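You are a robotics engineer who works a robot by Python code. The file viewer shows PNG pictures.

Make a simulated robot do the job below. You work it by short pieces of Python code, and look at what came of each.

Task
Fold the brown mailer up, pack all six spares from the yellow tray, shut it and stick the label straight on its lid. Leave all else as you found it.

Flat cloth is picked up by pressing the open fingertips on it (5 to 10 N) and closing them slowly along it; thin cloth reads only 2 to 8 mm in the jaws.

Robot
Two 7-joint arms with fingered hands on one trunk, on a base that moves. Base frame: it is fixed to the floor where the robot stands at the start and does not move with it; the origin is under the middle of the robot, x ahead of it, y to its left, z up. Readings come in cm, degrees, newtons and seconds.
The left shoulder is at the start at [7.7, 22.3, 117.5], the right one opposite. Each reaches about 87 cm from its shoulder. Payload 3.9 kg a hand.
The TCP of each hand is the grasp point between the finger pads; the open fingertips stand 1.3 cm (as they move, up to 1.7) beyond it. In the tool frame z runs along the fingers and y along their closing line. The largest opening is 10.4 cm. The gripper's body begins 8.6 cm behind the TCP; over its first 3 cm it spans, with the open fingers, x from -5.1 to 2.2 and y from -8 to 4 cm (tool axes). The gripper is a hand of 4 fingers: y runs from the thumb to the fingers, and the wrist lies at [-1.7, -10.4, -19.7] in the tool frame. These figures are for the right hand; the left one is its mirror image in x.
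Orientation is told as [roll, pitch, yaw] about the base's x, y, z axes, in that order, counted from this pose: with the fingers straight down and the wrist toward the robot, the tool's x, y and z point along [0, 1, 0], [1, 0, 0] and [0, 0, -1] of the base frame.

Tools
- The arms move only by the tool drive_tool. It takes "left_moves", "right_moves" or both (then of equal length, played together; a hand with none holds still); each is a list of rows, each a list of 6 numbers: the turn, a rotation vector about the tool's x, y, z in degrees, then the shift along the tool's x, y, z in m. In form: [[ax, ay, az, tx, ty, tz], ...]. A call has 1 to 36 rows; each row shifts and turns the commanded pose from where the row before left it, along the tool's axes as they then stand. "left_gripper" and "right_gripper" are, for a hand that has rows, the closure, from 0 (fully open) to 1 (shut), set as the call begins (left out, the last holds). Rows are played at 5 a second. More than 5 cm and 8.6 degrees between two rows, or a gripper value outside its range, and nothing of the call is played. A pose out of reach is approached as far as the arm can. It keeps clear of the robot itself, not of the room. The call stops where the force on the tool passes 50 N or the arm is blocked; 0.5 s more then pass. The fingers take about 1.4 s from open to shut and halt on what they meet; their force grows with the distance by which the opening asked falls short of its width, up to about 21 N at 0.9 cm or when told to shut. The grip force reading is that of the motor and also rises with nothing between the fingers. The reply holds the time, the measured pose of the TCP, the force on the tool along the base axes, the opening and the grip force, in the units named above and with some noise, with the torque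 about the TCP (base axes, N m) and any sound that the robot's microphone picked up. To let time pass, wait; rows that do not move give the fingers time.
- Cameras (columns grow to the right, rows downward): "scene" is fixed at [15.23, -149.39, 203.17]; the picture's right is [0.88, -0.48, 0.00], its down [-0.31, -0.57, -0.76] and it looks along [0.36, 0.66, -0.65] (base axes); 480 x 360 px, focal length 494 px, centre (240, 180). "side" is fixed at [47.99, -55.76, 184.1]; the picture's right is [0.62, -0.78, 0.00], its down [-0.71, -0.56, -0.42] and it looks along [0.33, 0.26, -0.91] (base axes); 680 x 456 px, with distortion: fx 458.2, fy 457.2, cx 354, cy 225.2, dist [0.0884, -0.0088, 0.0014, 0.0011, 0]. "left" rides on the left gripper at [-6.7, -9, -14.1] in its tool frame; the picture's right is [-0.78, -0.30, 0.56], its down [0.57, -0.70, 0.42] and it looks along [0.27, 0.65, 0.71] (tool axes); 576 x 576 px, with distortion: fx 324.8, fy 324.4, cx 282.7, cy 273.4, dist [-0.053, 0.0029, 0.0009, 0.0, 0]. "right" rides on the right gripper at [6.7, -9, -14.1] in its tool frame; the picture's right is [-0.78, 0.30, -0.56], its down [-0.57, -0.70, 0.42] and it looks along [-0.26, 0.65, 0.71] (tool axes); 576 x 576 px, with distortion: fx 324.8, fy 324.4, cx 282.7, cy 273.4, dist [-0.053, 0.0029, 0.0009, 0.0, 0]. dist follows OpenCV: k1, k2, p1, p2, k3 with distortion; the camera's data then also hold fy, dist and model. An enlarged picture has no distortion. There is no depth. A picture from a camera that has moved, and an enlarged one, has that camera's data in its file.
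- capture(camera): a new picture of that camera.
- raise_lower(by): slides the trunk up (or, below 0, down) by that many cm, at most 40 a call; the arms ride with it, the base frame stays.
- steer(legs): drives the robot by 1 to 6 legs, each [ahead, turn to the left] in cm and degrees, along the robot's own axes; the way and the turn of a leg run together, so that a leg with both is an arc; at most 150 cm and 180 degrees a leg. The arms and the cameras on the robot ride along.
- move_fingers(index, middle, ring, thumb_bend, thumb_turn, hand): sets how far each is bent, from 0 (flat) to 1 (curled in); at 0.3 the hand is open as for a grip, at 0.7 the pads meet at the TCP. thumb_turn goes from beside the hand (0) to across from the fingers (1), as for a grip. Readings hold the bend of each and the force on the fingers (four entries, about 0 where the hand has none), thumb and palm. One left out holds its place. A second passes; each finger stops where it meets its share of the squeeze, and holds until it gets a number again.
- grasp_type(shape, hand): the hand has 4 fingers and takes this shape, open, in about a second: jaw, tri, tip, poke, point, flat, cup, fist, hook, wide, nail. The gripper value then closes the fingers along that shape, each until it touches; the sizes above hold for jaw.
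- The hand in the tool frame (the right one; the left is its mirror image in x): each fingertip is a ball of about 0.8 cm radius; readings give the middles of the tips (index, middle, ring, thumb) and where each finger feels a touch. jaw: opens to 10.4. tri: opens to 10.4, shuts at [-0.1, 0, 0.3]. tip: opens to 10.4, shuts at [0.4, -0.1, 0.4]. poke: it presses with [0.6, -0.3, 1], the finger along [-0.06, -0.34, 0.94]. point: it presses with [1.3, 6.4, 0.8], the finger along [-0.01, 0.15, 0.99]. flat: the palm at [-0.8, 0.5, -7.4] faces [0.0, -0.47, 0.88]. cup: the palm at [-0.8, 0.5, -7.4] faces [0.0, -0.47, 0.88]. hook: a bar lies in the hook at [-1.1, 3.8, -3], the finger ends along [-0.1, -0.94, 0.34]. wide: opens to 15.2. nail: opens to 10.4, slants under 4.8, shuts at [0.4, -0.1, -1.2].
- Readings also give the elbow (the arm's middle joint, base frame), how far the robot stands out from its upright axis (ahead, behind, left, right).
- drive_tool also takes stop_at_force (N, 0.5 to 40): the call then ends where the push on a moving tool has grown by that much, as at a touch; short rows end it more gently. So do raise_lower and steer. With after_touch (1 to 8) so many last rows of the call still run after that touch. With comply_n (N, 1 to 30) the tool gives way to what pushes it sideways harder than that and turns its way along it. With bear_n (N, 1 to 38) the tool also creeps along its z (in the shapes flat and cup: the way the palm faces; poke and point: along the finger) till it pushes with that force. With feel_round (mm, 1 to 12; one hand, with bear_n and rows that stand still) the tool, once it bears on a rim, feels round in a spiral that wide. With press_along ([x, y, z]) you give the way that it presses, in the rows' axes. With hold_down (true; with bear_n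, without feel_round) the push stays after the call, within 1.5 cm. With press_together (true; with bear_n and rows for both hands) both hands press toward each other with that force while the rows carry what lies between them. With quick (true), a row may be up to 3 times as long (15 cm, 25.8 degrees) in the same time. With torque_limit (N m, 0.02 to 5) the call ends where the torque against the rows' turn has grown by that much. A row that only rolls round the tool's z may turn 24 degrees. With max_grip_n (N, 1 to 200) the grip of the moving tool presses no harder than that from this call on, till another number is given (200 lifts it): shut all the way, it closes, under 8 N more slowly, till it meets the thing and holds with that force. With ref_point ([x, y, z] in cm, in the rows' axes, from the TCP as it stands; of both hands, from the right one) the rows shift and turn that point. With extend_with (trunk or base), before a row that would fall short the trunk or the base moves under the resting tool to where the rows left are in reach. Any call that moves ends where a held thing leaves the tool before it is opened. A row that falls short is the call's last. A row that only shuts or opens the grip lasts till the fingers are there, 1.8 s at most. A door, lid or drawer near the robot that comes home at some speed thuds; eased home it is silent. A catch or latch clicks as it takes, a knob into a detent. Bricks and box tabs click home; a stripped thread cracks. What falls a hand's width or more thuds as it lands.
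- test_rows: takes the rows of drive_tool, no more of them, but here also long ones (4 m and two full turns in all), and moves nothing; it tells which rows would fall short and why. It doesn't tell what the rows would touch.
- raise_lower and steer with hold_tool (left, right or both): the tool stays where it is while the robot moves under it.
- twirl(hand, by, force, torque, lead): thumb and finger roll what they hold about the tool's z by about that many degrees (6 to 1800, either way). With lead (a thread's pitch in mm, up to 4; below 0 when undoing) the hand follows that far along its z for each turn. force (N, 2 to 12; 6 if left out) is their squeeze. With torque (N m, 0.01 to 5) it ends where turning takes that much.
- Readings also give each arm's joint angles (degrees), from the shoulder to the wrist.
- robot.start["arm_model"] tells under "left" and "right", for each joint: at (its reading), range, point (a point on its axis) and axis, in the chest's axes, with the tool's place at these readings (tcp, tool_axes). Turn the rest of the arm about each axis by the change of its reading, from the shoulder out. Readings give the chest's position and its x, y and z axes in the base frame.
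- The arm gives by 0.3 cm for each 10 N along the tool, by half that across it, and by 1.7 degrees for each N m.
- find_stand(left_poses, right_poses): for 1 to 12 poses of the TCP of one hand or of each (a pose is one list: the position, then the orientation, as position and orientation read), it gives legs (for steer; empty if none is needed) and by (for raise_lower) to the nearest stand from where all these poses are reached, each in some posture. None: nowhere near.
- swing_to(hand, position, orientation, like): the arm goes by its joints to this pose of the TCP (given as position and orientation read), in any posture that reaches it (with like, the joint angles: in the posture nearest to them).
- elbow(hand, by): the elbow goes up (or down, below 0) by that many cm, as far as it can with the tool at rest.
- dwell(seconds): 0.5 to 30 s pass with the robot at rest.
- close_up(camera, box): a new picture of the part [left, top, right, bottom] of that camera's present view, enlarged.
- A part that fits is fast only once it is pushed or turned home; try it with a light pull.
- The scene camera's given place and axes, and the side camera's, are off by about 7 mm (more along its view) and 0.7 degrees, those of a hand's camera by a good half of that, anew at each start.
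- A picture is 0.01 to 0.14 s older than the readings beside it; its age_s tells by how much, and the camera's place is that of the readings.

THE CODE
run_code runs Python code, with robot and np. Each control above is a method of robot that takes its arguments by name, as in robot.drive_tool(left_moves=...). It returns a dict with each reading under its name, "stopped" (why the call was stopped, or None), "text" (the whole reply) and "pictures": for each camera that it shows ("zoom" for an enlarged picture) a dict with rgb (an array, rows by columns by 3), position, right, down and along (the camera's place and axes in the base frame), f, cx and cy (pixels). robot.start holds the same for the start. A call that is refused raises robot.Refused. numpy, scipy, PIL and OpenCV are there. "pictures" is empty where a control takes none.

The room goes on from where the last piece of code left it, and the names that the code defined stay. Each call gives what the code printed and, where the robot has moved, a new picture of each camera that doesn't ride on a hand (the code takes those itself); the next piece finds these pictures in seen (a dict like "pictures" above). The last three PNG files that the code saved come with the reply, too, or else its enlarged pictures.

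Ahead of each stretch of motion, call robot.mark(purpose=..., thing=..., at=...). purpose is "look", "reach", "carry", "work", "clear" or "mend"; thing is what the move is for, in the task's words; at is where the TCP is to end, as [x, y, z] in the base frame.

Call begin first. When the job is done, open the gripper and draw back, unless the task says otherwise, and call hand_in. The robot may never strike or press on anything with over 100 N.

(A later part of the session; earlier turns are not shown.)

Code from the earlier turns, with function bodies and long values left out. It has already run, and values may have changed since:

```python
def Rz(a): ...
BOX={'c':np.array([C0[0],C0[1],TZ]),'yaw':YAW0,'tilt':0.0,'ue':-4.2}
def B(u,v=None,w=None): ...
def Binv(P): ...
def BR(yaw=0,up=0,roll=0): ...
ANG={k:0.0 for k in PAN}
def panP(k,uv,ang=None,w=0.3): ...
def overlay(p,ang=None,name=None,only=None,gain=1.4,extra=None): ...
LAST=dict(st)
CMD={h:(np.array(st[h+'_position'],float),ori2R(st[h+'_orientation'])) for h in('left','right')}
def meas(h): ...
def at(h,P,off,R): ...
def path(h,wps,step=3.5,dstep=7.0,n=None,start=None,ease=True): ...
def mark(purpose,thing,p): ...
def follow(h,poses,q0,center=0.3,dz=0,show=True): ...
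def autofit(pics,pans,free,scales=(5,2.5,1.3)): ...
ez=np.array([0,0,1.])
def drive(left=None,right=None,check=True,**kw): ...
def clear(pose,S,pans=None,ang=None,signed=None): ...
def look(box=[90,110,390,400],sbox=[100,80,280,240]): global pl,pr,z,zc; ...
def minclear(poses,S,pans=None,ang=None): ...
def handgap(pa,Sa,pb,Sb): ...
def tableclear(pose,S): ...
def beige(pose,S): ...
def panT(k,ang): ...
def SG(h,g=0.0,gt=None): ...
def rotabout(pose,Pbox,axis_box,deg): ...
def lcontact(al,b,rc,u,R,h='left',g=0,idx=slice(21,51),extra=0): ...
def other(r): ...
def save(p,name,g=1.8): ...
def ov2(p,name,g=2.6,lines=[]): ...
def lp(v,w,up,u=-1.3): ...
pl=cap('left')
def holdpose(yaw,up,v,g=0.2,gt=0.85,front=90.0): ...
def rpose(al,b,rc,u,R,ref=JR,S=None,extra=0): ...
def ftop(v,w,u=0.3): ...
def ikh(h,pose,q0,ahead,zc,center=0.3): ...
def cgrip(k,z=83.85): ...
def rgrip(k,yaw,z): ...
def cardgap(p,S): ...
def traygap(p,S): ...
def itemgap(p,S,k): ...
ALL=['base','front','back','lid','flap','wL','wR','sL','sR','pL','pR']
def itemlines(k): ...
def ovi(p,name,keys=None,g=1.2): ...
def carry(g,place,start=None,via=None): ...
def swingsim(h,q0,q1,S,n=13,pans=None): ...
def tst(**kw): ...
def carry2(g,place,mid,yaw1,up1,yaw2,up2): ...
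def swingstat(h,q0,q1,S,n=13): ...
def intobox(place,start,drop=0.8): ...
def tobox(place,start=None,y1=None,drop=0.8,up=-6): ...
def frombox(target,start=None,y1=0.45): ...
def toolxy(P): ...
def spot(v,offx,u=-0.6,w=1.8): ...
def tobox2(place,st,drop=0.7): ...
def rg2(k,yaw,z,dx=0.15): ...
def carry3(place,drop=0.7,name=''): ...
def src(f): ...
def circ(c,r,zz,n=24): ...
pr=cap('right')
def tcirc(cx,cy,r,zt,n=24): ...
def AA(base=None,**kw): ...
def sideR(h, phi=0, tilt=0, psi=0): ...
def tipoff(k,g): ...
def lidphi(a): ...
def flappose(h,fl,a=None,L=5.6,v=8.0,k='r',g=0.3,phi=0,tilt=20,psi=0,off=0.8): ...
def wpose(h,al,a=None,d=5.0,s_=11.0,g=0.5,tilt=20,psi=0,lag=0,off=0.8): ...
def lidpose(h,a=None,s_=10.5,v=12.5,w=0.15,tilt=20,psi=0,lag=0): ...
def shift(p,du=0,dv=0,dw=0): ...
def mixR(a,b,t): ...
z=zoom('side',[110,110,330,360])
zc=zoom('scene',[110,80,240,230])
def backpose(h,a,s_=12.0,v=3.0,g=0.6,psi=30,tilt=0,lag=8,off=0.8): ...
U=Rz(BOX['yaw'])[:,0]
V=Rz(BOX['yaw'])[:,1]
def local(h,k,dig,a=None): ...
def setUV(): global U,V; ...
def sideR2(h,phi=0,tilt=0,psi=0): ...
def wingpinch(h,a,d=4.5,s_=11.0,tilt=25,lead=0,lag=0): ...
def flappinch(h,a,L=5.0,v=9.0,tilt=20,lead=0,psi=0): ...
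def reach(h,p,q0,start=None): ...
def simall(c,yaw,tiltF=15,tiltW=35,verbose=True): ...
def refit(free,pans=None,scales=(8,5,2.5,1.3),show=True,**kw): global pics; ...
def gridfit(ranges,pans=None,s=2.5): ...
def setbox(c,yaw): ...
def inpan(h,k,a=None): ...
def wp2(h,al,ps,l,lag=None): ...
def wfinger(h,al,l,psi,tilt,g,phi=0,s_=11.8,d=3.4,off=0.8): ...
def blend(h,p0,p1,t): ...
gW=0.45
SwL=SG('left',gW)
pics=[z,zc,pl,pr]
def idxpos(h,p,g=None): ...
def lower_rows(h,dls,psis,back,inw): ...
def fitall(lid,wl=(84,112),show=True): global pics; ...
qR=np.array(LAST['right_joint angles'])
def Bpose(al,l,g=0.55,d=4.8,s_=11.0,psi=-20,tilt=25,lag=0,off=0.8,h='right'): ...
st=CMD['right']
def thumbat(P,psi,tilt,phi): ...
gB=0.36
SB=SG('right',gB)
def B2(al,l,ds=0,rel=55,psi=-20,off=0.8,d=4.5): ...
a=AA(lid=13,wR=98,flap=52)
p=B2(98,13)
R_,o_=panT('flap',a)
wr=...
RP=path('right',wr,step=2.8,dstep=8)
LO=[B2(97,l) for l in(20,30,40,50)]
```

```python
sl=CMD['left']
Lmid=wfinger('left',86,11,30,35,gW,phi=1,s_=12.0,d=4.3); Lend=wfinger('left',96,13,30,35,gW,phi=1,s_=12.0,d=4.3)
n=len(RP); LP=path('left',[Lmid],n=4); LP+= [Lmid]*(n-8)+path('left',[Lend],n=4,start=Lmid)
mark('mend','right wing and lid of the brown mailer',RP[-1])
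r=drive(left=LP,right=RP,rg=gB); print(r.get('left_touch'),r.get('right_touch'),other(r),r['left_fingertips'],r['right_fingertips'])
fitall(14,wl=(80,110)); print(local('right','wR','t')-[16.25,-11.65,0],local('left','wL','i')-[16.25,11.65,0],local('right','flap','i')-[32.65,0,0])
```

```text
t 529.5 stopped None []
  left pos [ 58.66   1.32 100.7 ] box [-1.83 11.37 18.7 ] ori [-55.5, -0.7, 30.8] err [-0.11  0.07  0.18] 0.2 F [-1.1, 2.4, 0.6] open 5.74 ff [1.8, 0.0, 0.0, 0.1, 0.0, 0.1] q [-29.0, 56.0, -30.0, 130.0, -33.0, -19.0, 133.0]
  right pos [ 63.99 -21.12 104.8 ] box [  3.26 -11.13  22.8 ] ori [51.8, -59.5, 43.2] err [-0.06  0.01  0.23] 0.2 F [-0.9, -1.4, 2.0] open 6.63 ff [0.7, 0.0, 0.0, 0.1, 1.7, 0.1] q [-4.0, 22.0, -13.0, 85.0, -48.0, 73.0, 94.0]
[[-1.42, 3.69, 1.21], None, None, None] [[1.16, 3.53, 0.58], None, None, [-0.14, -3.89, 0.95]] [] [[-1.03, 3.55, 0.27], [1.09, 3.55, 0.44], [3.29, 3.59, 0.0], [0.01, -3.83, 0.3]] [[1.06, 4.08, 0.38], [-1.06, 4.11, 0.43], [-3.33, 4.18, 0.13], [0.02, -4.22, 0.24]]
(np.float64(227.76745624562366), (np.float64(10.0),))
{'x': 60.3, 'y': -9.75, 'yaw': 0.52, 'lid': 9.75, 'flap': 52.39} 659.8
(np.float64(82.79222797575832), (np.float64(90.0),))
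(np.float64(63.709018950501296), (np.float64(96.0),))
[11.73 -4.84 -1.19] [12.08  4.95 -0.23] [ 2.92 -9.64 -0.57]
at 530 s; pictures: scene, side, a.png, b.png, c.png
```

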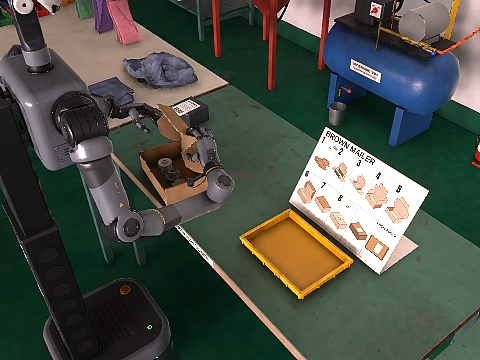

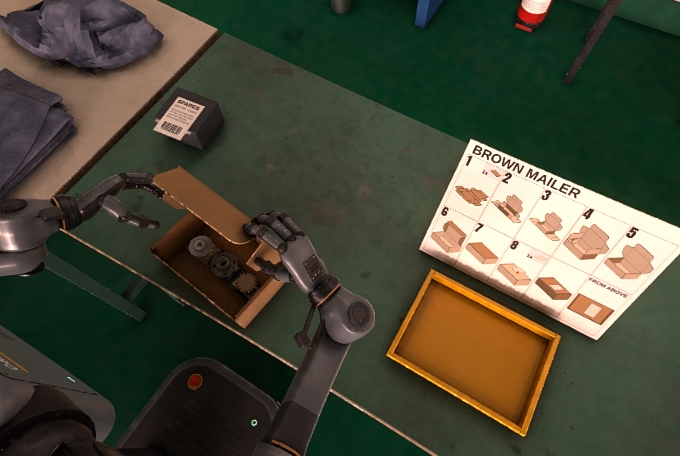

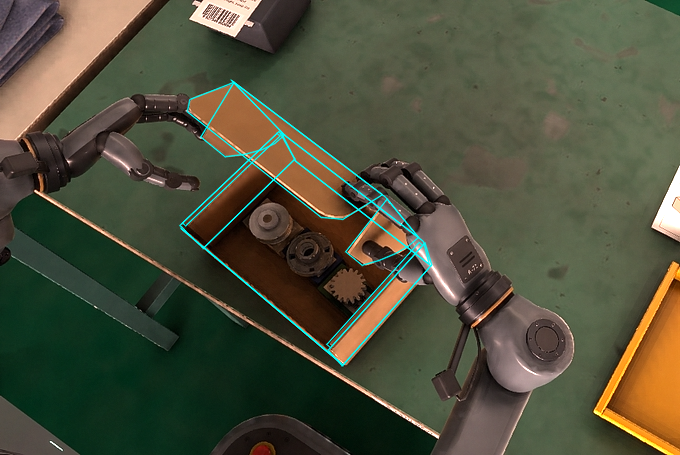

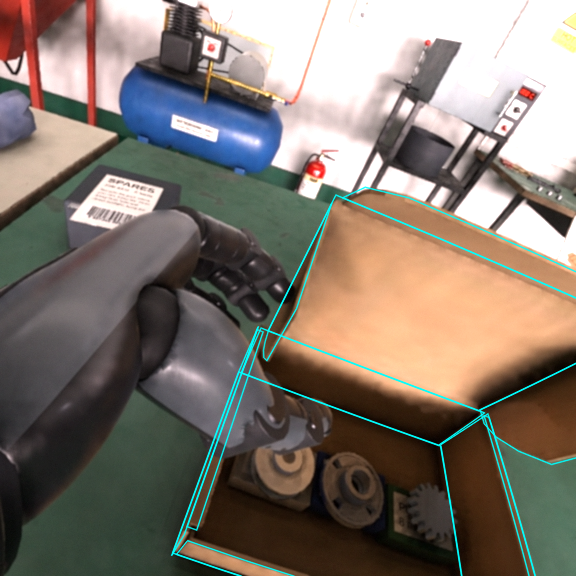

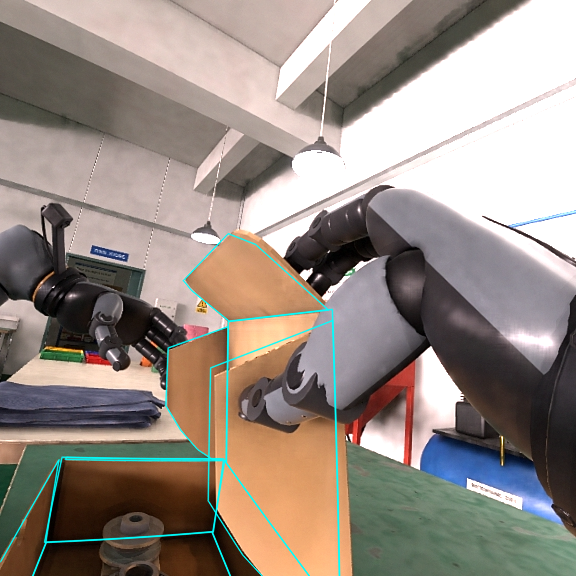

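```python
def lowerR(dls,inw,dsv):
    p0=CMD['right']; out=[]
    for dl,iw,ds in zip(dls,inw,dsv):
        q=rotabout(p0,(8.35,0,8.2),(0,-1,0),dl); out.append((q[0]+V*iw-q[1][:,1]*ds,q[1]))
    return out
dls=np.array([1,4,8.5,13,17,20.]); k=np.clip(dls/6,0,1)
WR=lowerR(dls,0.25*k,0.35*k); WL=lower_rows('left',dls,-3*dls/20,0.3*k,0.45*k)
print(tst(left=WL,right=WR))
mark('work','lid of the brown mailer',WR[-1])
r=drive(left=WL,right=WR); print(r.get('left_touch'),r.get('right_touch'),other(r))
fitall(30,wl=(84,110)); print(local('right','wR','t')-[16.25,-11.65,0],local('left','wL','i')-[16.25,11.65,0],local('right','flap','i')-[32.65,0,0])
```

```text
every row is in reach
t 531.2 stopped None []
  left pos [55.57  1.24 97.77] box [-4.63 11.04 15.77] ori [-55.4, -0.7, 28.0] err [-0.11  0.28  0.03] 0.4 F [0.3, 1.2, 0.9] open 5.76 ff [1.6, 0.0, 0.1, 0.0, 0.0, 0.0] q [-37.0, 50.0, -27.0, 126.0, -38.0, -10.0, 130.0]
  right pos [ 59.24 -20.88 101.92] box [ -1.16 -11.12  19.92] ori [9.7, -69.6, 81.5] err [-0.16  0.17  0.15] 0.2 F [-0.2, -1.7, 1.7] open 6.32 ff [2.3, 0.6, 0.0, 0.0, 1.6, 0.0] q [-10.0, 19.0, -12.0, 86.0, -52.0, 81.0, 73.0]
[[-1.53, 3.84, 1.22], None, None, None] [[1.04, 3.26, 0.67], [-1.1, 3.16, 0.65], None, [-0.13, -3.38, 1.05]] []
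(np.float64(294.4229451709857), (np.float64(30.0),))
{'x': 60.54, 'y': -9.98, 'yaw': 0.85, 'lid': 30.45, 'flap': 58.74} 751.4
(np.float64(52.104161808596785), (np.float64(92.0),))
(np.float64(62.05286171873788), (np.float64(100.0),))
[11.94 -4.96 -0.74] [11.91  4.45 -0.34] [ 2.84 -9.18 -0.43]
at 531 s; pictures: scene, side, a.png, b.png, c.png
```

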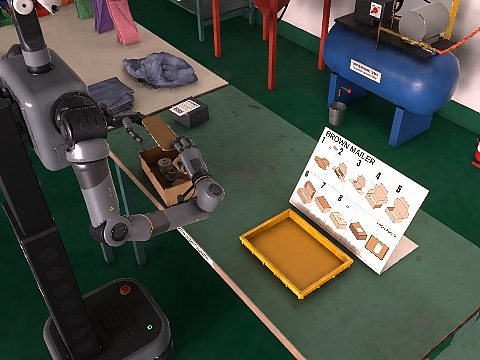

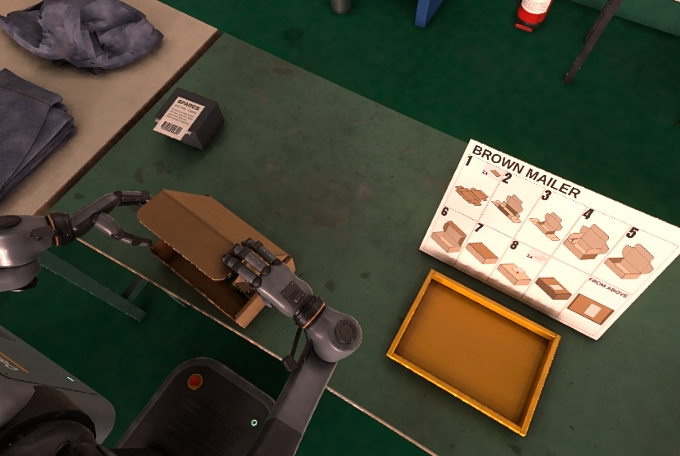

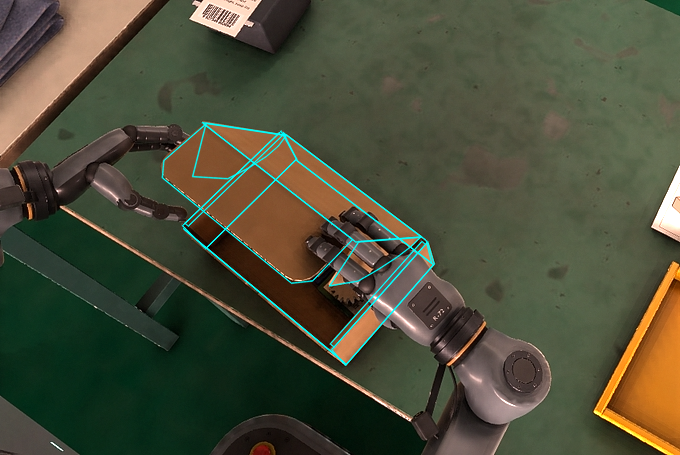

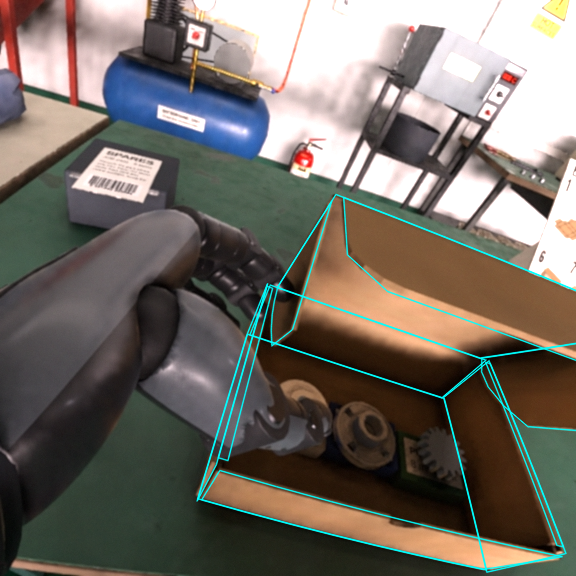

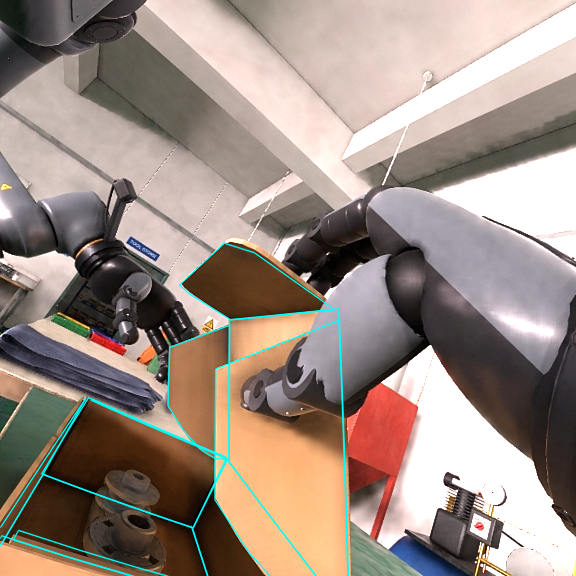

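```python
dls=np.array([2,6.5,11,15,18.5,20.5]); k=dls/20.5
WR=lowerR(dls,0*k,0*k); WL=lower_rows('left',dls,-6*k,0.4*k,0.15*np.clip(dls/6,0,1)); WL=[shift(p,0,0,0.7*t) for p,t in zip(WL,k)]
a=AA(lid=51,flap=60); print(tst(left=WL,right=WR),clear(WL[-1],SwL,['lid','flap','pL','front'],a),clear(WR[-1],SB,['pR','sR'],a),tableclear(WR[-1],SB))
r=drive(left=WL,right=WR); print(r.get('left_touch'),r.get('right_touch'),other(r))
fitall(51,wl=(84,110)); print(local('right','wR','t')-[16.25,-11.65,0],local('left','wL','i')-[16.25,11.65,0],local('right','flap','i')-[32.65,0,0])
```

```text
every row is in reach {'lid': (2.44, 28), 'flap': (1.72, 55), 'pL': (1.0, 50), 'front': (3.33, 60)} {'pR': (2.32, 60), 'sR': (2.55, 60)} (7.9, 20)
t 533.0 stopped None []
  left pos [53.74  1.26 94.58] box [-6.63 11.34 12.58] ori [-55.7, -0.8, 22.0] err [-0.03  0.09 -0.04] 0.4 F [-0.7, 2.6, -0.5] open 5.76 ff [2.1, 0.1, 0.1, 0.0, 0.1, 0.1] q [-38.0, 48.0, -26.0, 120.0, -38.0, 1.0, 127.0]
  right pos [ 55.68 -21.15  97.93] box [ -5.03 -11.09  15.93] ori [-42.1, -64.1, 129.6] err [-0.28 -0.05  0.27] 0.2 F [-0.9, -0.7, 1.7] open 6.47 ff [1.0, 0.8, 0.0, 0.1, 1.3, 0.1] q [-13.0, 18.0, -13.0, 83.0, -55.0, 89.0, 48.0]
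[[-1.54, 3.82, 1.26], None, None, None] [[1.12, 3.35, 0.57], [-1.09, 3.19, 0.61], None, [-0.12, -3.77, 1.08]] []
(np.float64(302.51512793652125), (np.float64(51.0),))
{'x': 60.4, 'y': -9.9, 'yaw': 0.92, 'lid': 49.97, 'flap': 59.09} 639.2
(np.float64(40.14850510189471), (np.float64(98.0),))
(np.float64(41.02449347543941), (np.float64(98.0),))
[11.79 -5.05 -1.04] [11.81  3.68 -0.24] [ 3.02 -9.44 -0.64]
at 533 s; pictures: scene, side, a.png, b.png, c.png
```

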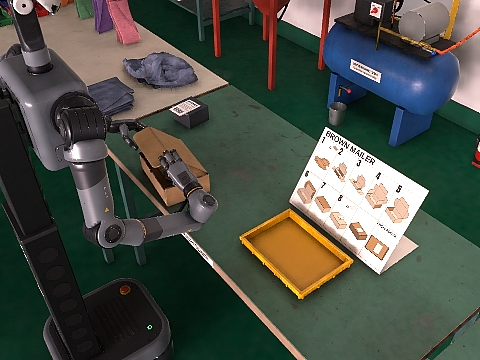

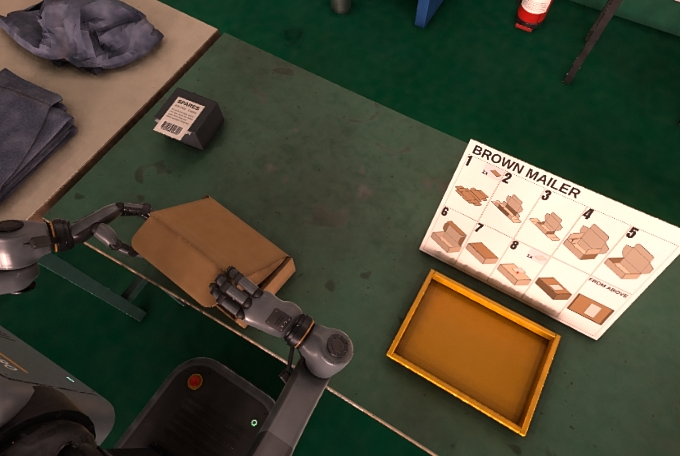

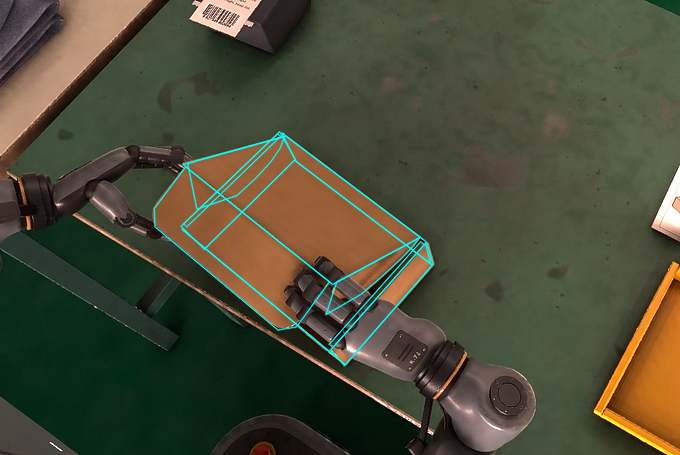

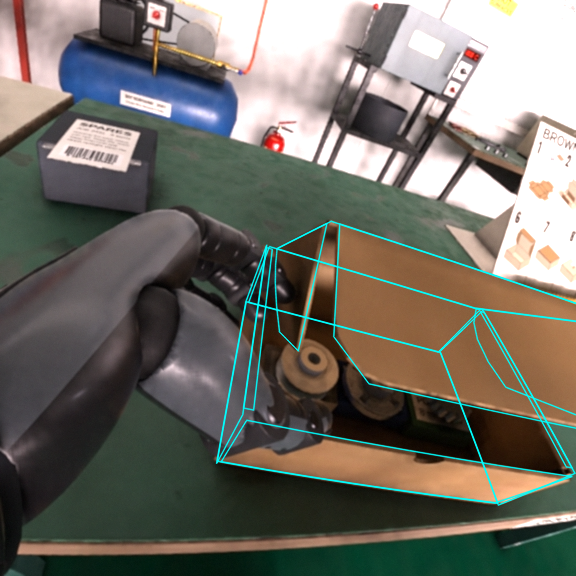

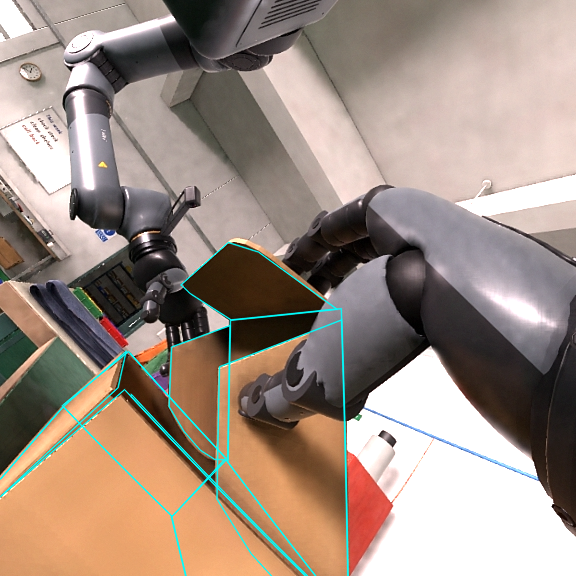

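```python
ANG.update(wL=91,wR=91)
qR=np.array(LAST['right_joint angles']); qL=np.array(LAST['left_joint angles'])
from scipy.optimize import brentq
def stoppose(l,tilt,psi=0,g=0.1,s_=8.5,v=2.0,off=0.8,gap=0.0,h='left'):
    a=AA(lid=l); Sg=SG(h,g); T=panP('lid',[16.25+s_,v],a,w=-off)[0]
    def P(phi): return at(h,T,tipoff('t',g),sideR2(h,phi,tilt,psi))
    def f(phi):
        p=P(phi); Q=Binv(p[0]+Sg[21:51,:3]@p[1].T); low=Q[:,2]<9.0
        return ((Q[:,0]-Sg[21:51,3])[low].min() if low.any() else 5)-8.8-gap
    phs=np.arange(-15,-80,-1.); fv=[f(x) for x in phs]; i=next((i for i,x in enumerate(fv) if x<=0),len(phs)-1)
    ph=brentq(f,phs[i],phs[i-1]) if 0<i and fv[i]<=0 and fv[i-1]<4 else phs[i]
    return P(ph),ph
for g in(0.0,0.15):
 for tilt in(30,45,60,80):
  for psi in(0,):
    out=[]
    for l in(50,62,70):
        p,ph=stoppose(l,tilt,psi,g); Sg=SG('left',g); q,e,m,mm=reach('left',p,qL)
        out.append((round(ph),e,m,clear(p,Sg,['lid'],AA(lid=l))['lid'],tableclear(p,Sg)[0]))
    print(g,tilt,psi,out,q.round(0))
```

```text
0.0 30 0 [(-43, np.float64(0.0), 18, (-0.05, 60), 3.5), (-35, np.float64(0.0), 24, (-0.05, 60), 3.1), (-27, np.float64(0.0), 24, (-0.05, 60), 3.3)] [ 50.  60. -98.  97.   6.   8. 147.]
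0.0 45 0 [(-15, np.float64(0.0), 36, (-0.05, 60), 8.4), (-38, np.float64(0.0), 10, (-0.05, 60), 3.2), (-34, np.float64(0.0), 16, (-0.05, 60), 2.8)] [  82.   51. -130.  100.   30.    7.  141.]
0.0 60 0 [(-15, np.float64(0.0), 30, (-0.05, 60), 9.1), (-41, np.float64(0.0), 31, (-0.05, 60), 3.4), (-37, np.float64(0.0), 27, (-0.05, 60), 3.0)] [  87.   47. -120.  103.  100.  -21.   72.]
0.0 80 0 [(-15, np.float64(0.0), 29, (-0.05, 60), 10.2), (-15, np.float64(0.0), 28, (-0.05, 60), 8.9), (-42, np.float64(0.0), 30, (-0.05, 60), 3.1)] [  89.   37. -117.   95.  102.  -41.   65.]
0.15 30 0 [(-15, np.float64(0.0), 24, (-0.05, 60), 8.3), (-27, np.float64(0.0), 24, (-0.05, 60), 5.1), (-22, np.float64(0.0), 24, (-0.05, 60), 4.9)] [ 41.  62. -89.  99.  -3.   7. 147.]
0.15 45 0 [(-15, np.float64(0.0), 34, (-0.05, 60), 8.9), (-29, np.float64(0.0), 22, (-0.05, 60), 5.3), (-24, np.float64(0.0), 33, (-0.05, 60), 5.1)] [  68.   61. -114.  107.   23.   -4.  131.]
0.15 60 0 [(-15, np.float64(0.0), 28, (-0.05, 60), 9.6), (-15, np.float64(0.0), 28, (-0.05, 60), 8.2), (-27, np.float64(0.0), 26, (-0.05, 60), 5.4)] [  82.   54. -120.  111.   57.  -17.  103.]
0.15 80 0 [(-15, np.float64(0.0), 27, (-0.05, 60), 10.7), (-15, np.float64(0.0), 27, (-0.05, 60), 9.3), (-15, np.float64(0.0), 27, (-0.05, 60), 8.3)] [ 66.  55. -98. 117.  39. -51.  95.]
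at 533 s; pictures: none, as the robot has not moved
```

```python
def stoppose(l,tilt,psi=0,g=0.0,wf=5.2,v=1.0,off=0.8,gap=0.0,h='left'):
    a=AA(lid=l); Sg=SG(h,g); R_,o_=panT('lid',a)
    def P(phi):
        R=sideR2(h,phi,tilt,psi); Q=(Sg[[30,40,50],:3]@R.T)@Rz(BOX['yaw']); i=Q[:,0].argmin()
        return (B(np.array([8.8+0.8+gap,v,wf])-Q[i]),R)
    def f(phi): p=P(phi); return -((Binv(p[0]+p[1]@Sg[60,:3])-o_)@R_)[2]-off
    ph=brentq(f,-85,0); p=P(ph); return p,ph,((Binv(p[0]+p[1]@Sg[60,:3])-o_)@R_-[16.25,0,0]).round(1)
S0L=SG('left',0.0)
for tilt in(35,50,65,80):
    out=[]
    for l,wf in((50,6.0),(62,5),(70,4)):
        p,ph,tl=stoppose(l,tilt,wf=wf); q,e,m,mm=reach('left',p,qL)
        print(tilt,l,round(ph),tl,q.round(0),e,m,mm,clear(p,S0L,['lid','back','pL'],AA(lid=l)),tableclear(p,S0L)[0])
```

```text
35 50 -38 [ 9.9 -1.1 -0.8] [  79.   53. -125.  101.   31.    9.  147.] 0.0 22 22 {'lid': (-0.05, 60), 'back': (-0.05, 50), 'pL': (4.58, 10)} 5.2
35 62 -32 [ 9.4 -1.1 -0.8] [  67.   56. -113.  102.   23.    3.  142.] 0.0 29 24 {'lid': (-0.05, 60), 'back': (-0.02, 50), 'pL': (3.81, 10)} 4.2
35 70 -30 [ 8.9 -1.1 -0.8] [  62.   56. -109.  101.   18.    2.  143.] 0.0 28 24 {'lid': (-0.14, 42), 'back': (-0.17, 42), 'pL': (3.12, 11)} 3.1
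50 50 -41 [ 9.8 -1.7 -0.8] [  99.   37. -145.   98.   37.   16.  153.] 0.0 2 2 {'lid': (-0.05, 60), 'back': (-0.05, 50), 'pL': (6.8, 41)} 5.2
50 62 -35 [ 9.2 -1.7 -0.8] [  95.   41. -135.  105.   73.    2.  111.] 0.0 11 11 {'lid': (-0.05, 60), 'back': (-0.02, 50), 'pL': (6.12, 10)} 4.2
50 70 -33 [ 8.8 -1.7 -0.8] [  83.   47. -123.  106.   71.   -8.  103.] 0.0 24 23 {'lid': (-0.05, 60), 'back': (0.0, 50), 'pL': (5.54, 11)} 3.1
65 50 -45 [ 9.6 -2.2 -0.8] [  88.   40. -112.   95.  113.  -37.   66.] 0.0 35 19 {'lid': (-0.05, 60), 'back': (-0.05, 50), 'pL': (8.72, 43)} 5.2
65 62 -39 [ 9.1 -2.2 -0.8] [  90.   40. -118.  100.  102.  -27.   75.] 0.0 28 19 {'lid': (-0.05, 60), 'back': (-0.02, 50), 'pL': (8.26, 42)} 4.2
65 70 -37 [ 8.6 -2.2 -0.8] [  90.   39. -120.  101.   96.  -24.   80.] 0.0 26 20 {'lid': (-0.05, 60), 'back': (0.0, 50), 'pL': (7.88, 41)} 3.1
80 50 -49 [ 9.6 -2.5 -0.8] [  89.   30. -111.   85.  115.  -52.   59.] 0.0 36 17 {'lid': (-0.05, 60), 'back': (-0.05, 50), 'pL': (10.08, 47)} 5.1
80 62 -43 [ 9.  -2.5 -0.8] [  90.   31. -114.   92.  106.  -44.   67.] 0.0 32 17 {'lid': (-0.05, 60), 'back': (-0.02, 50), 'pL': (9.96, 44)} 4.2
80 70 -42 [ 8.6 -2.5 -0.8] [  89.   31. -115.   93.  102.  -42.   70.] 0.0 31 18 {'lid': (-0.05, 60), 'back': (0.0, 50), 'pL': (9.81, 43)} 3.1
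at 533 s; pictures: none, as the robot has not moved
```

```python
def pushpose(l,f,yaw,up,g,L=5.3,v=0.0,off=0.8,roll=0):
    a=AA(lid=l,flap=f); R=BR(yaw,up,roll); Sg=SG('right',g); Rf,of=panT('flap',a); nrm=Rz(BOX['yaw'])@Rf[:,2]
    return at('right',panP('flap',[32.65+L,v],a,w=-off)[0],Sg[DIG,:3],R)
states=((53,58),(60,75),(61.5,92),(61.5,106),(69,104))
for g,DIG in((0.35,50),(0.35,30),(1.0,50),(1.0,30),(1.0,40)):
  for yaw,up in((0,20),(15,30),(35,35),(50,45)):
    out=[];q=qR;prev=None;ms=[]
    for l,f in states:
        p=pushpose(l,f,yaw,up,g); Sg=SG('right',g); a=AA(lid=l,flap=f); idx=[i for i in range(61) if i!=DIG]
        c=clear(p,Sg[idx],['flap','lid','front','pR'],a); k=min(c,key=lambda k:c[k][0]); out.append((k[:2],c[k][0],idx[c[k][1]]))
        q,e,m,mm=reach('right',p,q,prev); prev=p; ms.append(m if e<0.1 else -1)
    print(g,DIG,yaw,up,out,ms,tableclear(p,Sg)[0],handgap(p,Sg,stoppose(69,38,wf=4.5)[0],S0L)[0])
```

```text
0.35 50 0 20 [('fl', -0.41, 40), ('fl', -0.39, 40), ('fl', -0.33, 40), ('fl', -0.27, 40), ('fl', -0.24, 40)] [23, 25, 24, 24, 24] 6.9 7.8
0.35 50 15 30 [('fl', -0.21, 40), ('fl', -0.0, 40), ('fl', 0.15, 40), ('fl', 0.25, 40), ('fr', -0.04, 40)] [24, 27, 29, 30, 32] 6.0 7.9
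0.35 50 35 35 [('fl', 0.05, 40), ('fl', 0.5, 40), ('fl', 0.72, 49), ('fl', 0.53, 49), ('fr', 0.21, 40)] [0, 1, 5, 7, 8] 5.6 7.9
0.35 50 50 45 [('fl', 0.23, 40), ('fl', 0.83, 49), ('fl', 0.68, 49), ('fl', 0.52, 49), ('fl', 0.44, 49)] [17, 19, 22, 24, 25] 4.1 7.9
0.35 30 0 20 [('fl', -0.15, 40), ('fl', -0.16, 40), ('fl', -0.16, 40), ('fl', -0.15, 40), ('fl', -0.14, 40)] [24, 26, 27, 29, 30] 7.5 7.5
0.35 30 15 30 [('fl', -0.32, 40), ('fl', -0.58, 50), ('fl', -0.84, 50), ('fl', -0.98, 50), ('fl', -0.98, 50)] [23, 27, 29, 30, 32] 5.9 7.3
0.35 30 35 35 [('fl', -0.63, 50), ('fl', -0.97, 40), ('fl', -0.8, 49), ('fl', -1.01, 48), ('fl', -0.88, 47)] [8, 7, 10, 12, 13] 4.6 6.0
0.35 30 50 45 [('fl', -0.93, 50), ('fl', -0.85, 49), ('fl', -0.83, 48), ('fl', -0.99, 39), ('fl', -1.09, 45)] [20, 21, 23, 26, 26] 2.8 5.1
1.0 50 0 20 [('fl', -0.41, 40), ('fl', -0.39, 40), ('fl', -0.33, 40), ('fl', -0.27, 40), ('fl', -0.74, 35)] [23, 25, 25, 24, 25] 7.7 6.4
1.0 50 15 30 [('fl', -0.34, 60), ('fl', -0.06, 40), ('fl', 0.07, 40), ('fl', 0.17, 40), ('fr', -0.04, 40)] [24, 27, 29, 30, 32] 7.5 7.1
1.0 50 35 35 [('fl', -0.01, 40), ('fl', 0.37, 40), ('fl', 0.53, 49), ('fl', 0.25, 49), ('fr', 0.11, 40)] [21, 24, 28, 30, 34] 7.3 7.3
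1.0 50 50 45 [('fl', 0.15, 40), ('fl', 0.66, 40), ('fl', 0.6, 49), ('fl', 0.35, 49), ('fl', 0.24, 49)] [21, 20, 23, 25, 24] 7.1 7.5
1.0 30 0 20 [('fl', -0.15, 40), ('fl', -0.16, 40), ('fl', -0.16, 40), ('fl', -0.15, 40), ('fl', -0.65, 35)] [24, 26, 26, 25, 26] 8.0 6.1
1.0 30 15 30 [('fl', -0.45, 60), ('fl', -0.48, 40), ('fl', -0.69, 50), ('fl', -0.82, 50), ('fl', -0.86, 50)] [22, 26, 28, 30, 31] 7.7 6.5
1.0 30 35 35 [('fl', -0.73, 60), ('fl', -0.85, 40), ('fl', -0.94, 40), ('fl', -1.05, 47), ('fl', -1.03, 45)] [18, 25, 28, 30, 34] 7.6 5.6
1.0 30 50 45 [('fl', -0.89, 60), ('fl', -0.93, 40), ('fl', -1.06, 48), ('fl', -1.06, 45), ('li', -0.98, 45)] [23, 22, 24, 26, 25] 7.3 5.0
1.0 40 0 20 [('fl', 0.01, 60), ('fl', 0.06, 30), ('fl', 0.06, 30), ('fl', -0.05, 39), ('fl', -0.55, 35)] [24, 26, 25, 25, 25] 8.0 6.3
1.0 40 15 30 [('fl', -0.21, 60), ('fl', -0.04, 50), ('fl', -0.17, 50), ('fl', -0.27, 50), ('fl', -0.3, 50)] [24, 26, 29, 30, 31] 7.8 6.8
1.0 40 35 35 [('fl', -0.31, 60), ('fl', -0.47, 50), ('fl', -0.72, 50), ('fl', -0.86, 50), ('fl', -0.91, 50)] [19, 24, 28, 29, 33] 7.6 6.4
1.0 40 50 45 [('fl', -0.59, 60), ('fl', -0.76, 50), ('fl', -0.93, 50), ('fl', -0.84, 49), ('fl', -1.0, 49)] [22, 21, 23, 25, 24] 7.4 6.3
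at 533 s; pictures: none, as the robot has not moved
```

```python
DIG=50; gP=0.36
sl=CMD['left']; SP0,ph,tl=stoppose(50,38,wf=6.3,gap=0.25,off=1.0); print(ph,tl,Binv(SP0[0]),Binv(sl[0]))
wl=[(shift(sl,0.3,5.0,0.8)[0],mixR(sl[1],SP0[1],0.05)),(B(-2.5,18,17.5),mixR(sl[1],SP0[1],0.35)),(B(4.5,12,18.5),mixR(sl[1],SP0[1],0.75)),(SP0[0]+U*1.8+V*3+ez*3.2,SP0[1]),SP0]
LP=path('left',wl,step=3.4,dstep=7.5); a=AA(lid=50,flap=59)
print(len(LP),tst(left=LP)); print(minclear(LP,S0L,ALL,a)); print([handgap(p,S0L,CMD['right'],SB)[0] for p in LP][-4:],min(beige(p,S0L) for p in LP))
print([int(m) for q,e,m in follow('left',LP,qL,show=False)])
```

```text
-37.48859273394286 [ 9.9 -1.2 -1. ] [ 6.81 -1.14 12.12] [-6.45 11.18 12.62]
12 every row is in reach
[('wL', 1.86, 30, 9.0), ('flap', 4.46, 60, 9.6), ('flap', 3.79, 60, 11.4), ('flap', 4.43, 60, 12.7), ('lid', 3.02, 60, 12.7), ('lid', 1.52, 60, 12.6), ('lid', 2.87, 60, 12.3), ('lid', 3.1, 50, 11.5), ('lid', 2.89, 50, 10.3), ('back', 2.31, 50, 8.8), ('back', 1.15, 50, 6.9), ('lid', 0.15, 60, 5.4)]
[13.6, 11.5, 9.6, 8.8] 21.2
[25, 25, 23, 24, 24, 24, 19, 16, 14, 12, 16, 19]
at 533 s; pictures: scene, side
```

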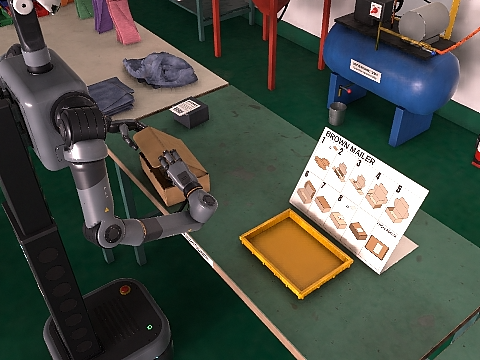

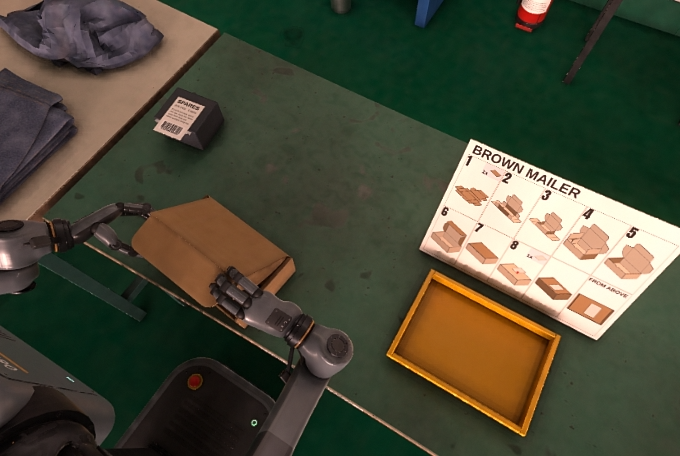

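```python
mark('reach','lid of the brown mailer',SP0)
r=drive(left=LP,lg=0.0); print(r.get('left_touch'),r.get('right_touch'),other(r),r['left_fingertips'],r['right_finger forces'])
fitall(51,wl=None); print(local('left','lid','t')-[16.25,0,0],Binv(meas('left')[0]+meas('left')[1]@np.array(r['left_fingertips'][2])))
```

```text
t 536.2 stopped None []
  left pos [ 67.36 -10.84  94.13] box [ 6.95 -1.05 12.13] ori [-51.9, 37.6, 1.1] err [0.13 0.09 0.01] 0.2 F [0.7, 0.5, 0.1] open 9.52 ff [0.1, 0.1, 0.0, 0.0, 0.1, 0.1] q [79.0, 53.0, -124.0, 98.0, 11.0, 11.0, 166.0]
None [[1.02, 3.39, 0.54], [-1.05, 3.28, 0.64], None, [0.01, -3.89, 1.0]] [] [[-1.21, 5.69, 0.26], [1.06, 5.93, 0.43], [3.5, 5.98, 0.07], [0.01, -6.04, 0.12]] [1.3, 1.1, 0.1, 0.1, 1.4, 0.0]
(np.float64(277.66234360121723), (np.float64(49.0),))
{'x': 60.39, 'y': -9.88, 'yaw': 1.1, 'lid': 49.93, 'flap': 58.89} 553.9
[ 9.83 -1.18 -1.07] [9.98 1.01 6.26]
at 537 s; pictures: scene, side, a.png, b.png, c.png
```

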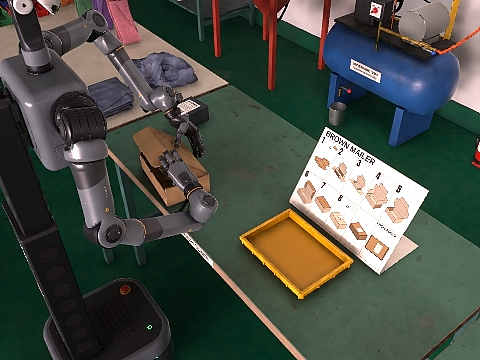

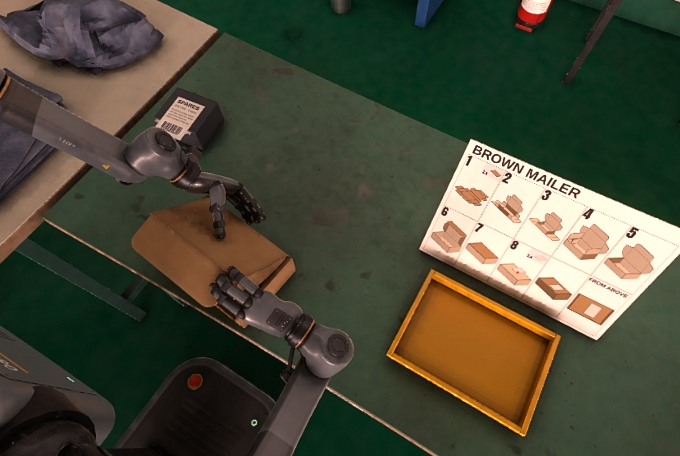

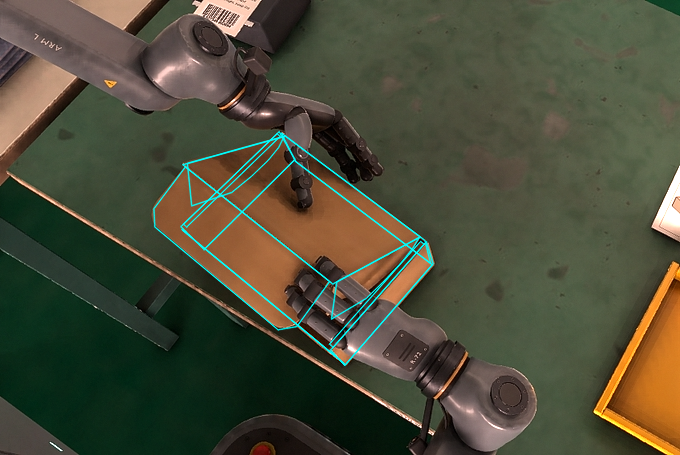

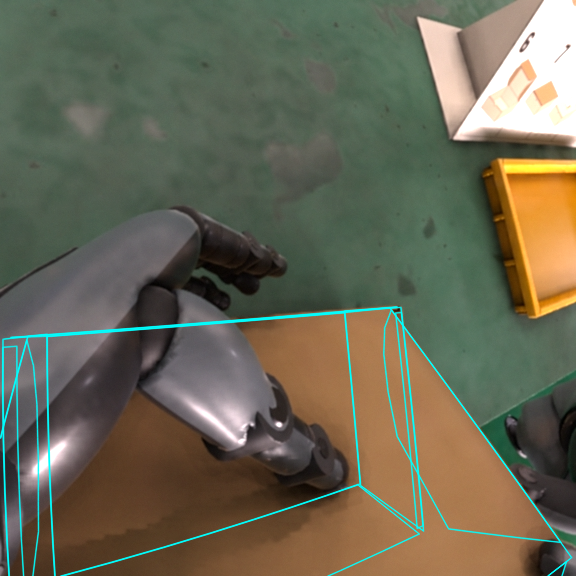

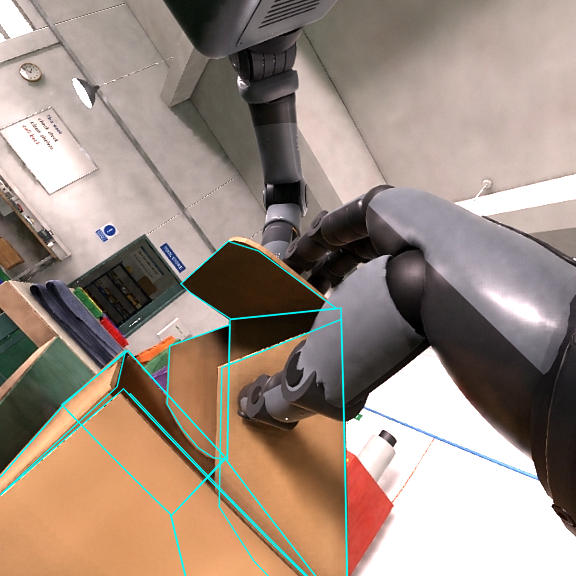

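```python
st=CMD['right']; qR=np.array(LAST['right_joint angles']); gP=0.3; SPu=SG('right',gP); a=AA(lid=49.5,flap=54)
PP0=pushpose(49.5,54,50,45,gP,off=1.3,v=-0.5); print(Binv(st[0]),Binv(PP0[0]))
wr=[(shift(st,-2.5,-0.8,0.9)[0],mixR(st[1],PP0[1],0.15)),(shift(st,-7.0,1.0,0.9)[0],mixR(st[1],PP0[1],0.55)),PP0]
RP=path('right',wr,step=2.6,dstep=7.5); print(len(RP),tst(right=RP)); print(minclear(RP,SPu,ALL,a)); print([int(m) for q,e,m in follow('right',RP,qR,show=False)],[tableclear(p,SPu)[0] for p in RP])
```

```text
[ -4.65 -11.13  15.66] [-13.8   -0.83  16.65]
9 every row is in reach
[('flap', 0.27, 30, 8.7), ('flap', 0.92, 30, 10.2), ('flap', 1.06, 40, 11.3), ('flap', 1.09, 40, 11.7), ('flap', 0.98, 50, 11.8), ('flap', 0.87, 50, 11.9), ('flap', 0.74, 50, 12.1), ('flap', 0.57, 50, 12.3), ('flap', 0.45, 50, 12.4)]
[29, 35, 32, 25, 20, 18, 18, 18, 17] [9.0, 10.4, 11.6, 11.8, 12.1, 12.4, 12.8, 13.1, 13.2]
at 539 s; pictures: scene, side
```

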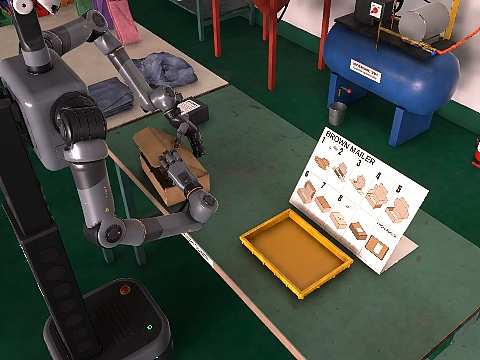

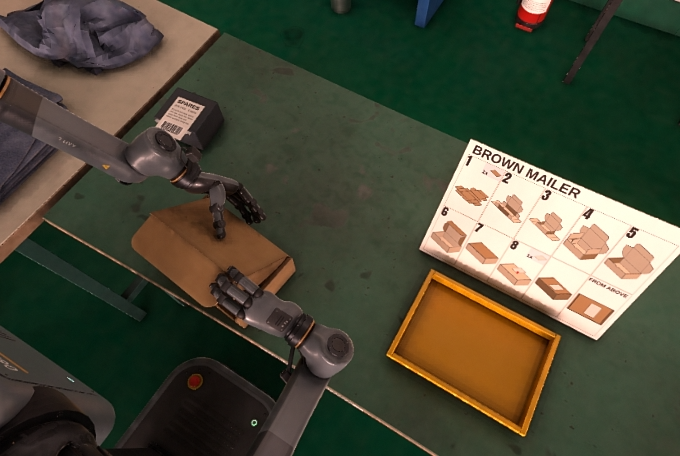

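```python
seq=[(50,56),(50.5,64),(51,73),(51.5,82),(52,88)]
PP=[pushpose(l,f,50,45,gP,v=-0.5,L=5.6) for l,f in seq]
Lh=stoppose(51.5,38,wf=6.2,gap=0.05)[0]
LPs=path('left',[Lh],n=4)
mark('reach','tuck flap of the brown mailer',PP0)
r=drive(left=LPs,right=RP,rg=gP); print(r.get('left_touch'),r.get('right_touch'),other(r))
if not r['stopped']:
    mark('work','tuck flap of the brown mailer',pushpose(69,104,50,45,gP))
    r=drive(left=[Lh],right=PP); print(r.get('left_touch'),r.get('right_touch'),other(r))
def fit2(lid,flap):
    global pics
    look([130,140,350,400],[120,90,260,240]); pics=[z,zc,pl,pr]
    gridfit({'lid':np.arange(lid-6,lid+11,2.),'flap':np.arange(flap-20,flap+13,4.)},['lid','flap'])
    autofit(pics,['front','sL','sR','pL','pR','lid','flap'],['x','y','yaw','lid','flap'],scales=(2.5,1.3)); setUV()
    O=['front','lid','flap','sL','sR','pL','pR']
    overlay(z,name='a.png',only=O); overlay(zc,name='b.png',only=O); overlay(pr,name='c.png',only=O,gain=1.6)
    print('ring on flap',local('right','flap','r')-[32.65,0,0],'thumb on lid',local('left','lid','t')-[16.25,0,0],'tip',panP('flap',[40,0],w=0.0))
fit2(52,86)
```

```text
t 541.2 stopped None []
  left pos [ 66.83 -10.78  94.03] box [ 6.42 -1.02 12.03] ori [-52.1, 36.5, 1.3] err [-0.08  0.12  0.08] 0.3 F [1.0, 0.1, 2.6] open 9.37 ff [0.0, 0.0, 0.0, 0.0, 3.2, 0.1] q [79.0, 54.0, -124.0, 101.0, 17.0, 8.0, 158.0]
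  right pos [ 46.44 -10.89  98.86] box [-13.97  -0.74  16.86] ori [-0.2, -44.9, 51.5] err [-0.17  0.09  0.21] 0.3 F [0.7, 0.1, 0.2] open 7.35 ff [0.0, 0.0, 0.0, 0.0, 0.0, 0.0] q [-56.0, 13.0, -38.0, 122.0, -74.0, 23.0, 51.0]
[None, None, None, [0.6, -6.56, 0.77]] None []
t 542.9 stopped None []
  left pos [ 66.79 -10.79  93.99] box [ 6.38 -1.03 11.99] ori [-51.8, 36.1, 1.2] err [-0.12  0.11  0.04] 0.2 F [0.1, 0.6, -0.7] open 9.56 ff [0.0, 0.0, 0.1, 0.0, 0.1, 0.0] q [78.0, 54.0, -124.0, 100.0, 17.0, 8.0, 158.0]
  right pos [ 46.86 -10.93  94.35] box [-13.55  -0.79  12.35] ori [-0.6, -45.3, 51.6] err [-0.27  0.04  0.17] 0.5 F [-1.7, 0.0, 1.7] open 7.38 ff [0.0, 0.1, 2.8, 0.1, 0.0, 0.0] q [-51.0, 12.0, -38.0, 113.0, -61.0, 24.0, 38.0]
None [None, None, [-3.81, 4.7, 0.92], None] []
(np.float64(256.30632191839675), (np.float64(54.0), np.float64(82.0)))
{'x': 60.36, 'y': -9.98, 'yaw': 0.83, 'lid': 53.8, 'flap': 80.56} 565.9
ring on flap [ 5.05 -0.44 -0.88] thumb on lid [ 9.96 -0.95 -1.17] tip [[-10.01   0.    13.45]]
at 543 s; pictures: scene, side, a.png, b.png, c.png
```

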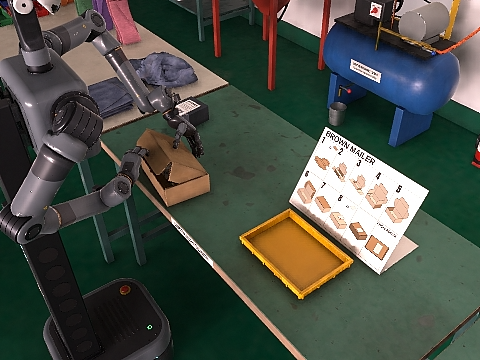

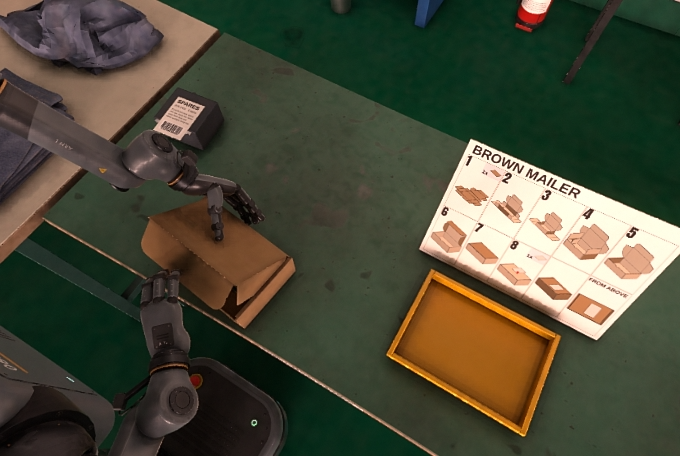

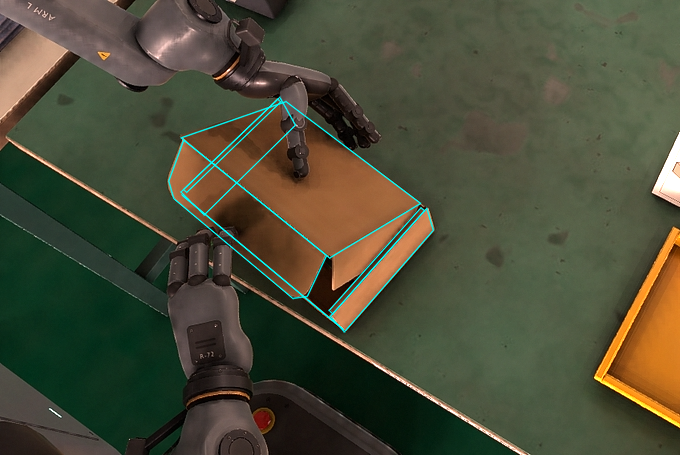

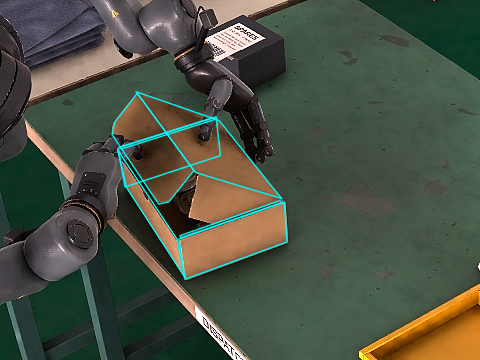

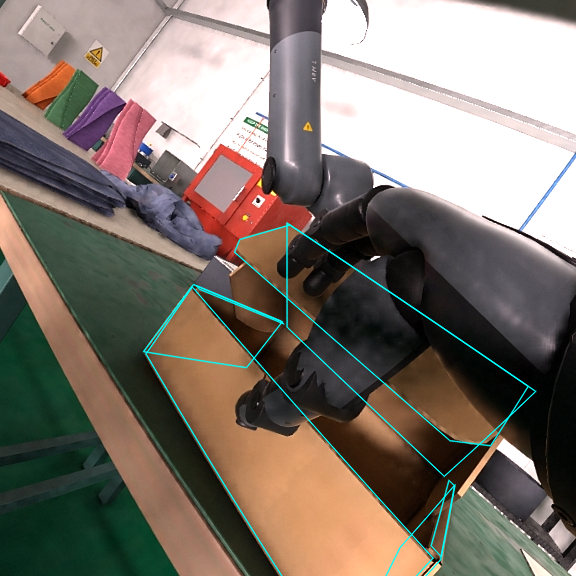

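```python
seq=[(54,88),(54.5,96),(56,103),(58.5,107),(61,108),(62.5,108)]
PP=[pushpose(l,f,50,45,gP,v=-0.5,L=5.2) for l,f in seq]
LPs=[stoppose(l,38,wf=6.2-(l-51.5)*0.09,gap=0.05)[0] for l,f in seq]
print(tst(left=LPs,right=PP),clear(PP[-1],SPu,['front'],AA()),tableclear(PP[-1],SPu))
r=drive(left=LPs,right=PP); print(r.get('left_touch'),r.get('right_touch'),other(r))
fit2(61,104)
```

```text
every row is in reach {'front': (1.93, 40)} (5.1, 60)
t 547.3 stopped None []
  left pos [ 66.25 -10.76  92.78] box [ 5.87 -0.86 10.78] ori [-51.8, 31.2, 1.1] err [-0.13  0.27  0.11] 0.3 F [0.3, 0.5, 0.8] open 9.56 ff [0.1, 0.1, 0.0, 0.0, 0.1, 0.1] q [70.0, 56.0, -116.0, 102.0, 13.0, 3.0, 152.0]
  right pos [ 47.54 -10.8   90.53] box [-12.84  -0.63   8.53] ori [-0.4, -45.3, 51.2] err [-0.33  0.2   0.26] 0.4 F [-3.7, 0.9, 2.8] open 7.38 ff [0.0, 0.1, 3.6, 0.1, 0.1, 0.1] q [-47.0, 11.0, -38.0, 106.0, -51.0, 25.0, 30.0]
None [None, None, [-3.86, 4.48, 0.83], None] []
(np.float64(256.63218351845074), (np.float64(63.0), np.float64(100.0)))
{'x': 60.26, 'y': -10.0, 'yaw': 1.08, 'lid': 62.88, 'flap': 102.42} 582.3
ring on flap [ 4.93 -0.29 -0.67] thumb on lid [ 9.45 -0.9  -0.94] tip [[-8.18  0.    9.08]]
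at 548 s; pictures: scene, side, a.png, b.png, c.png
```

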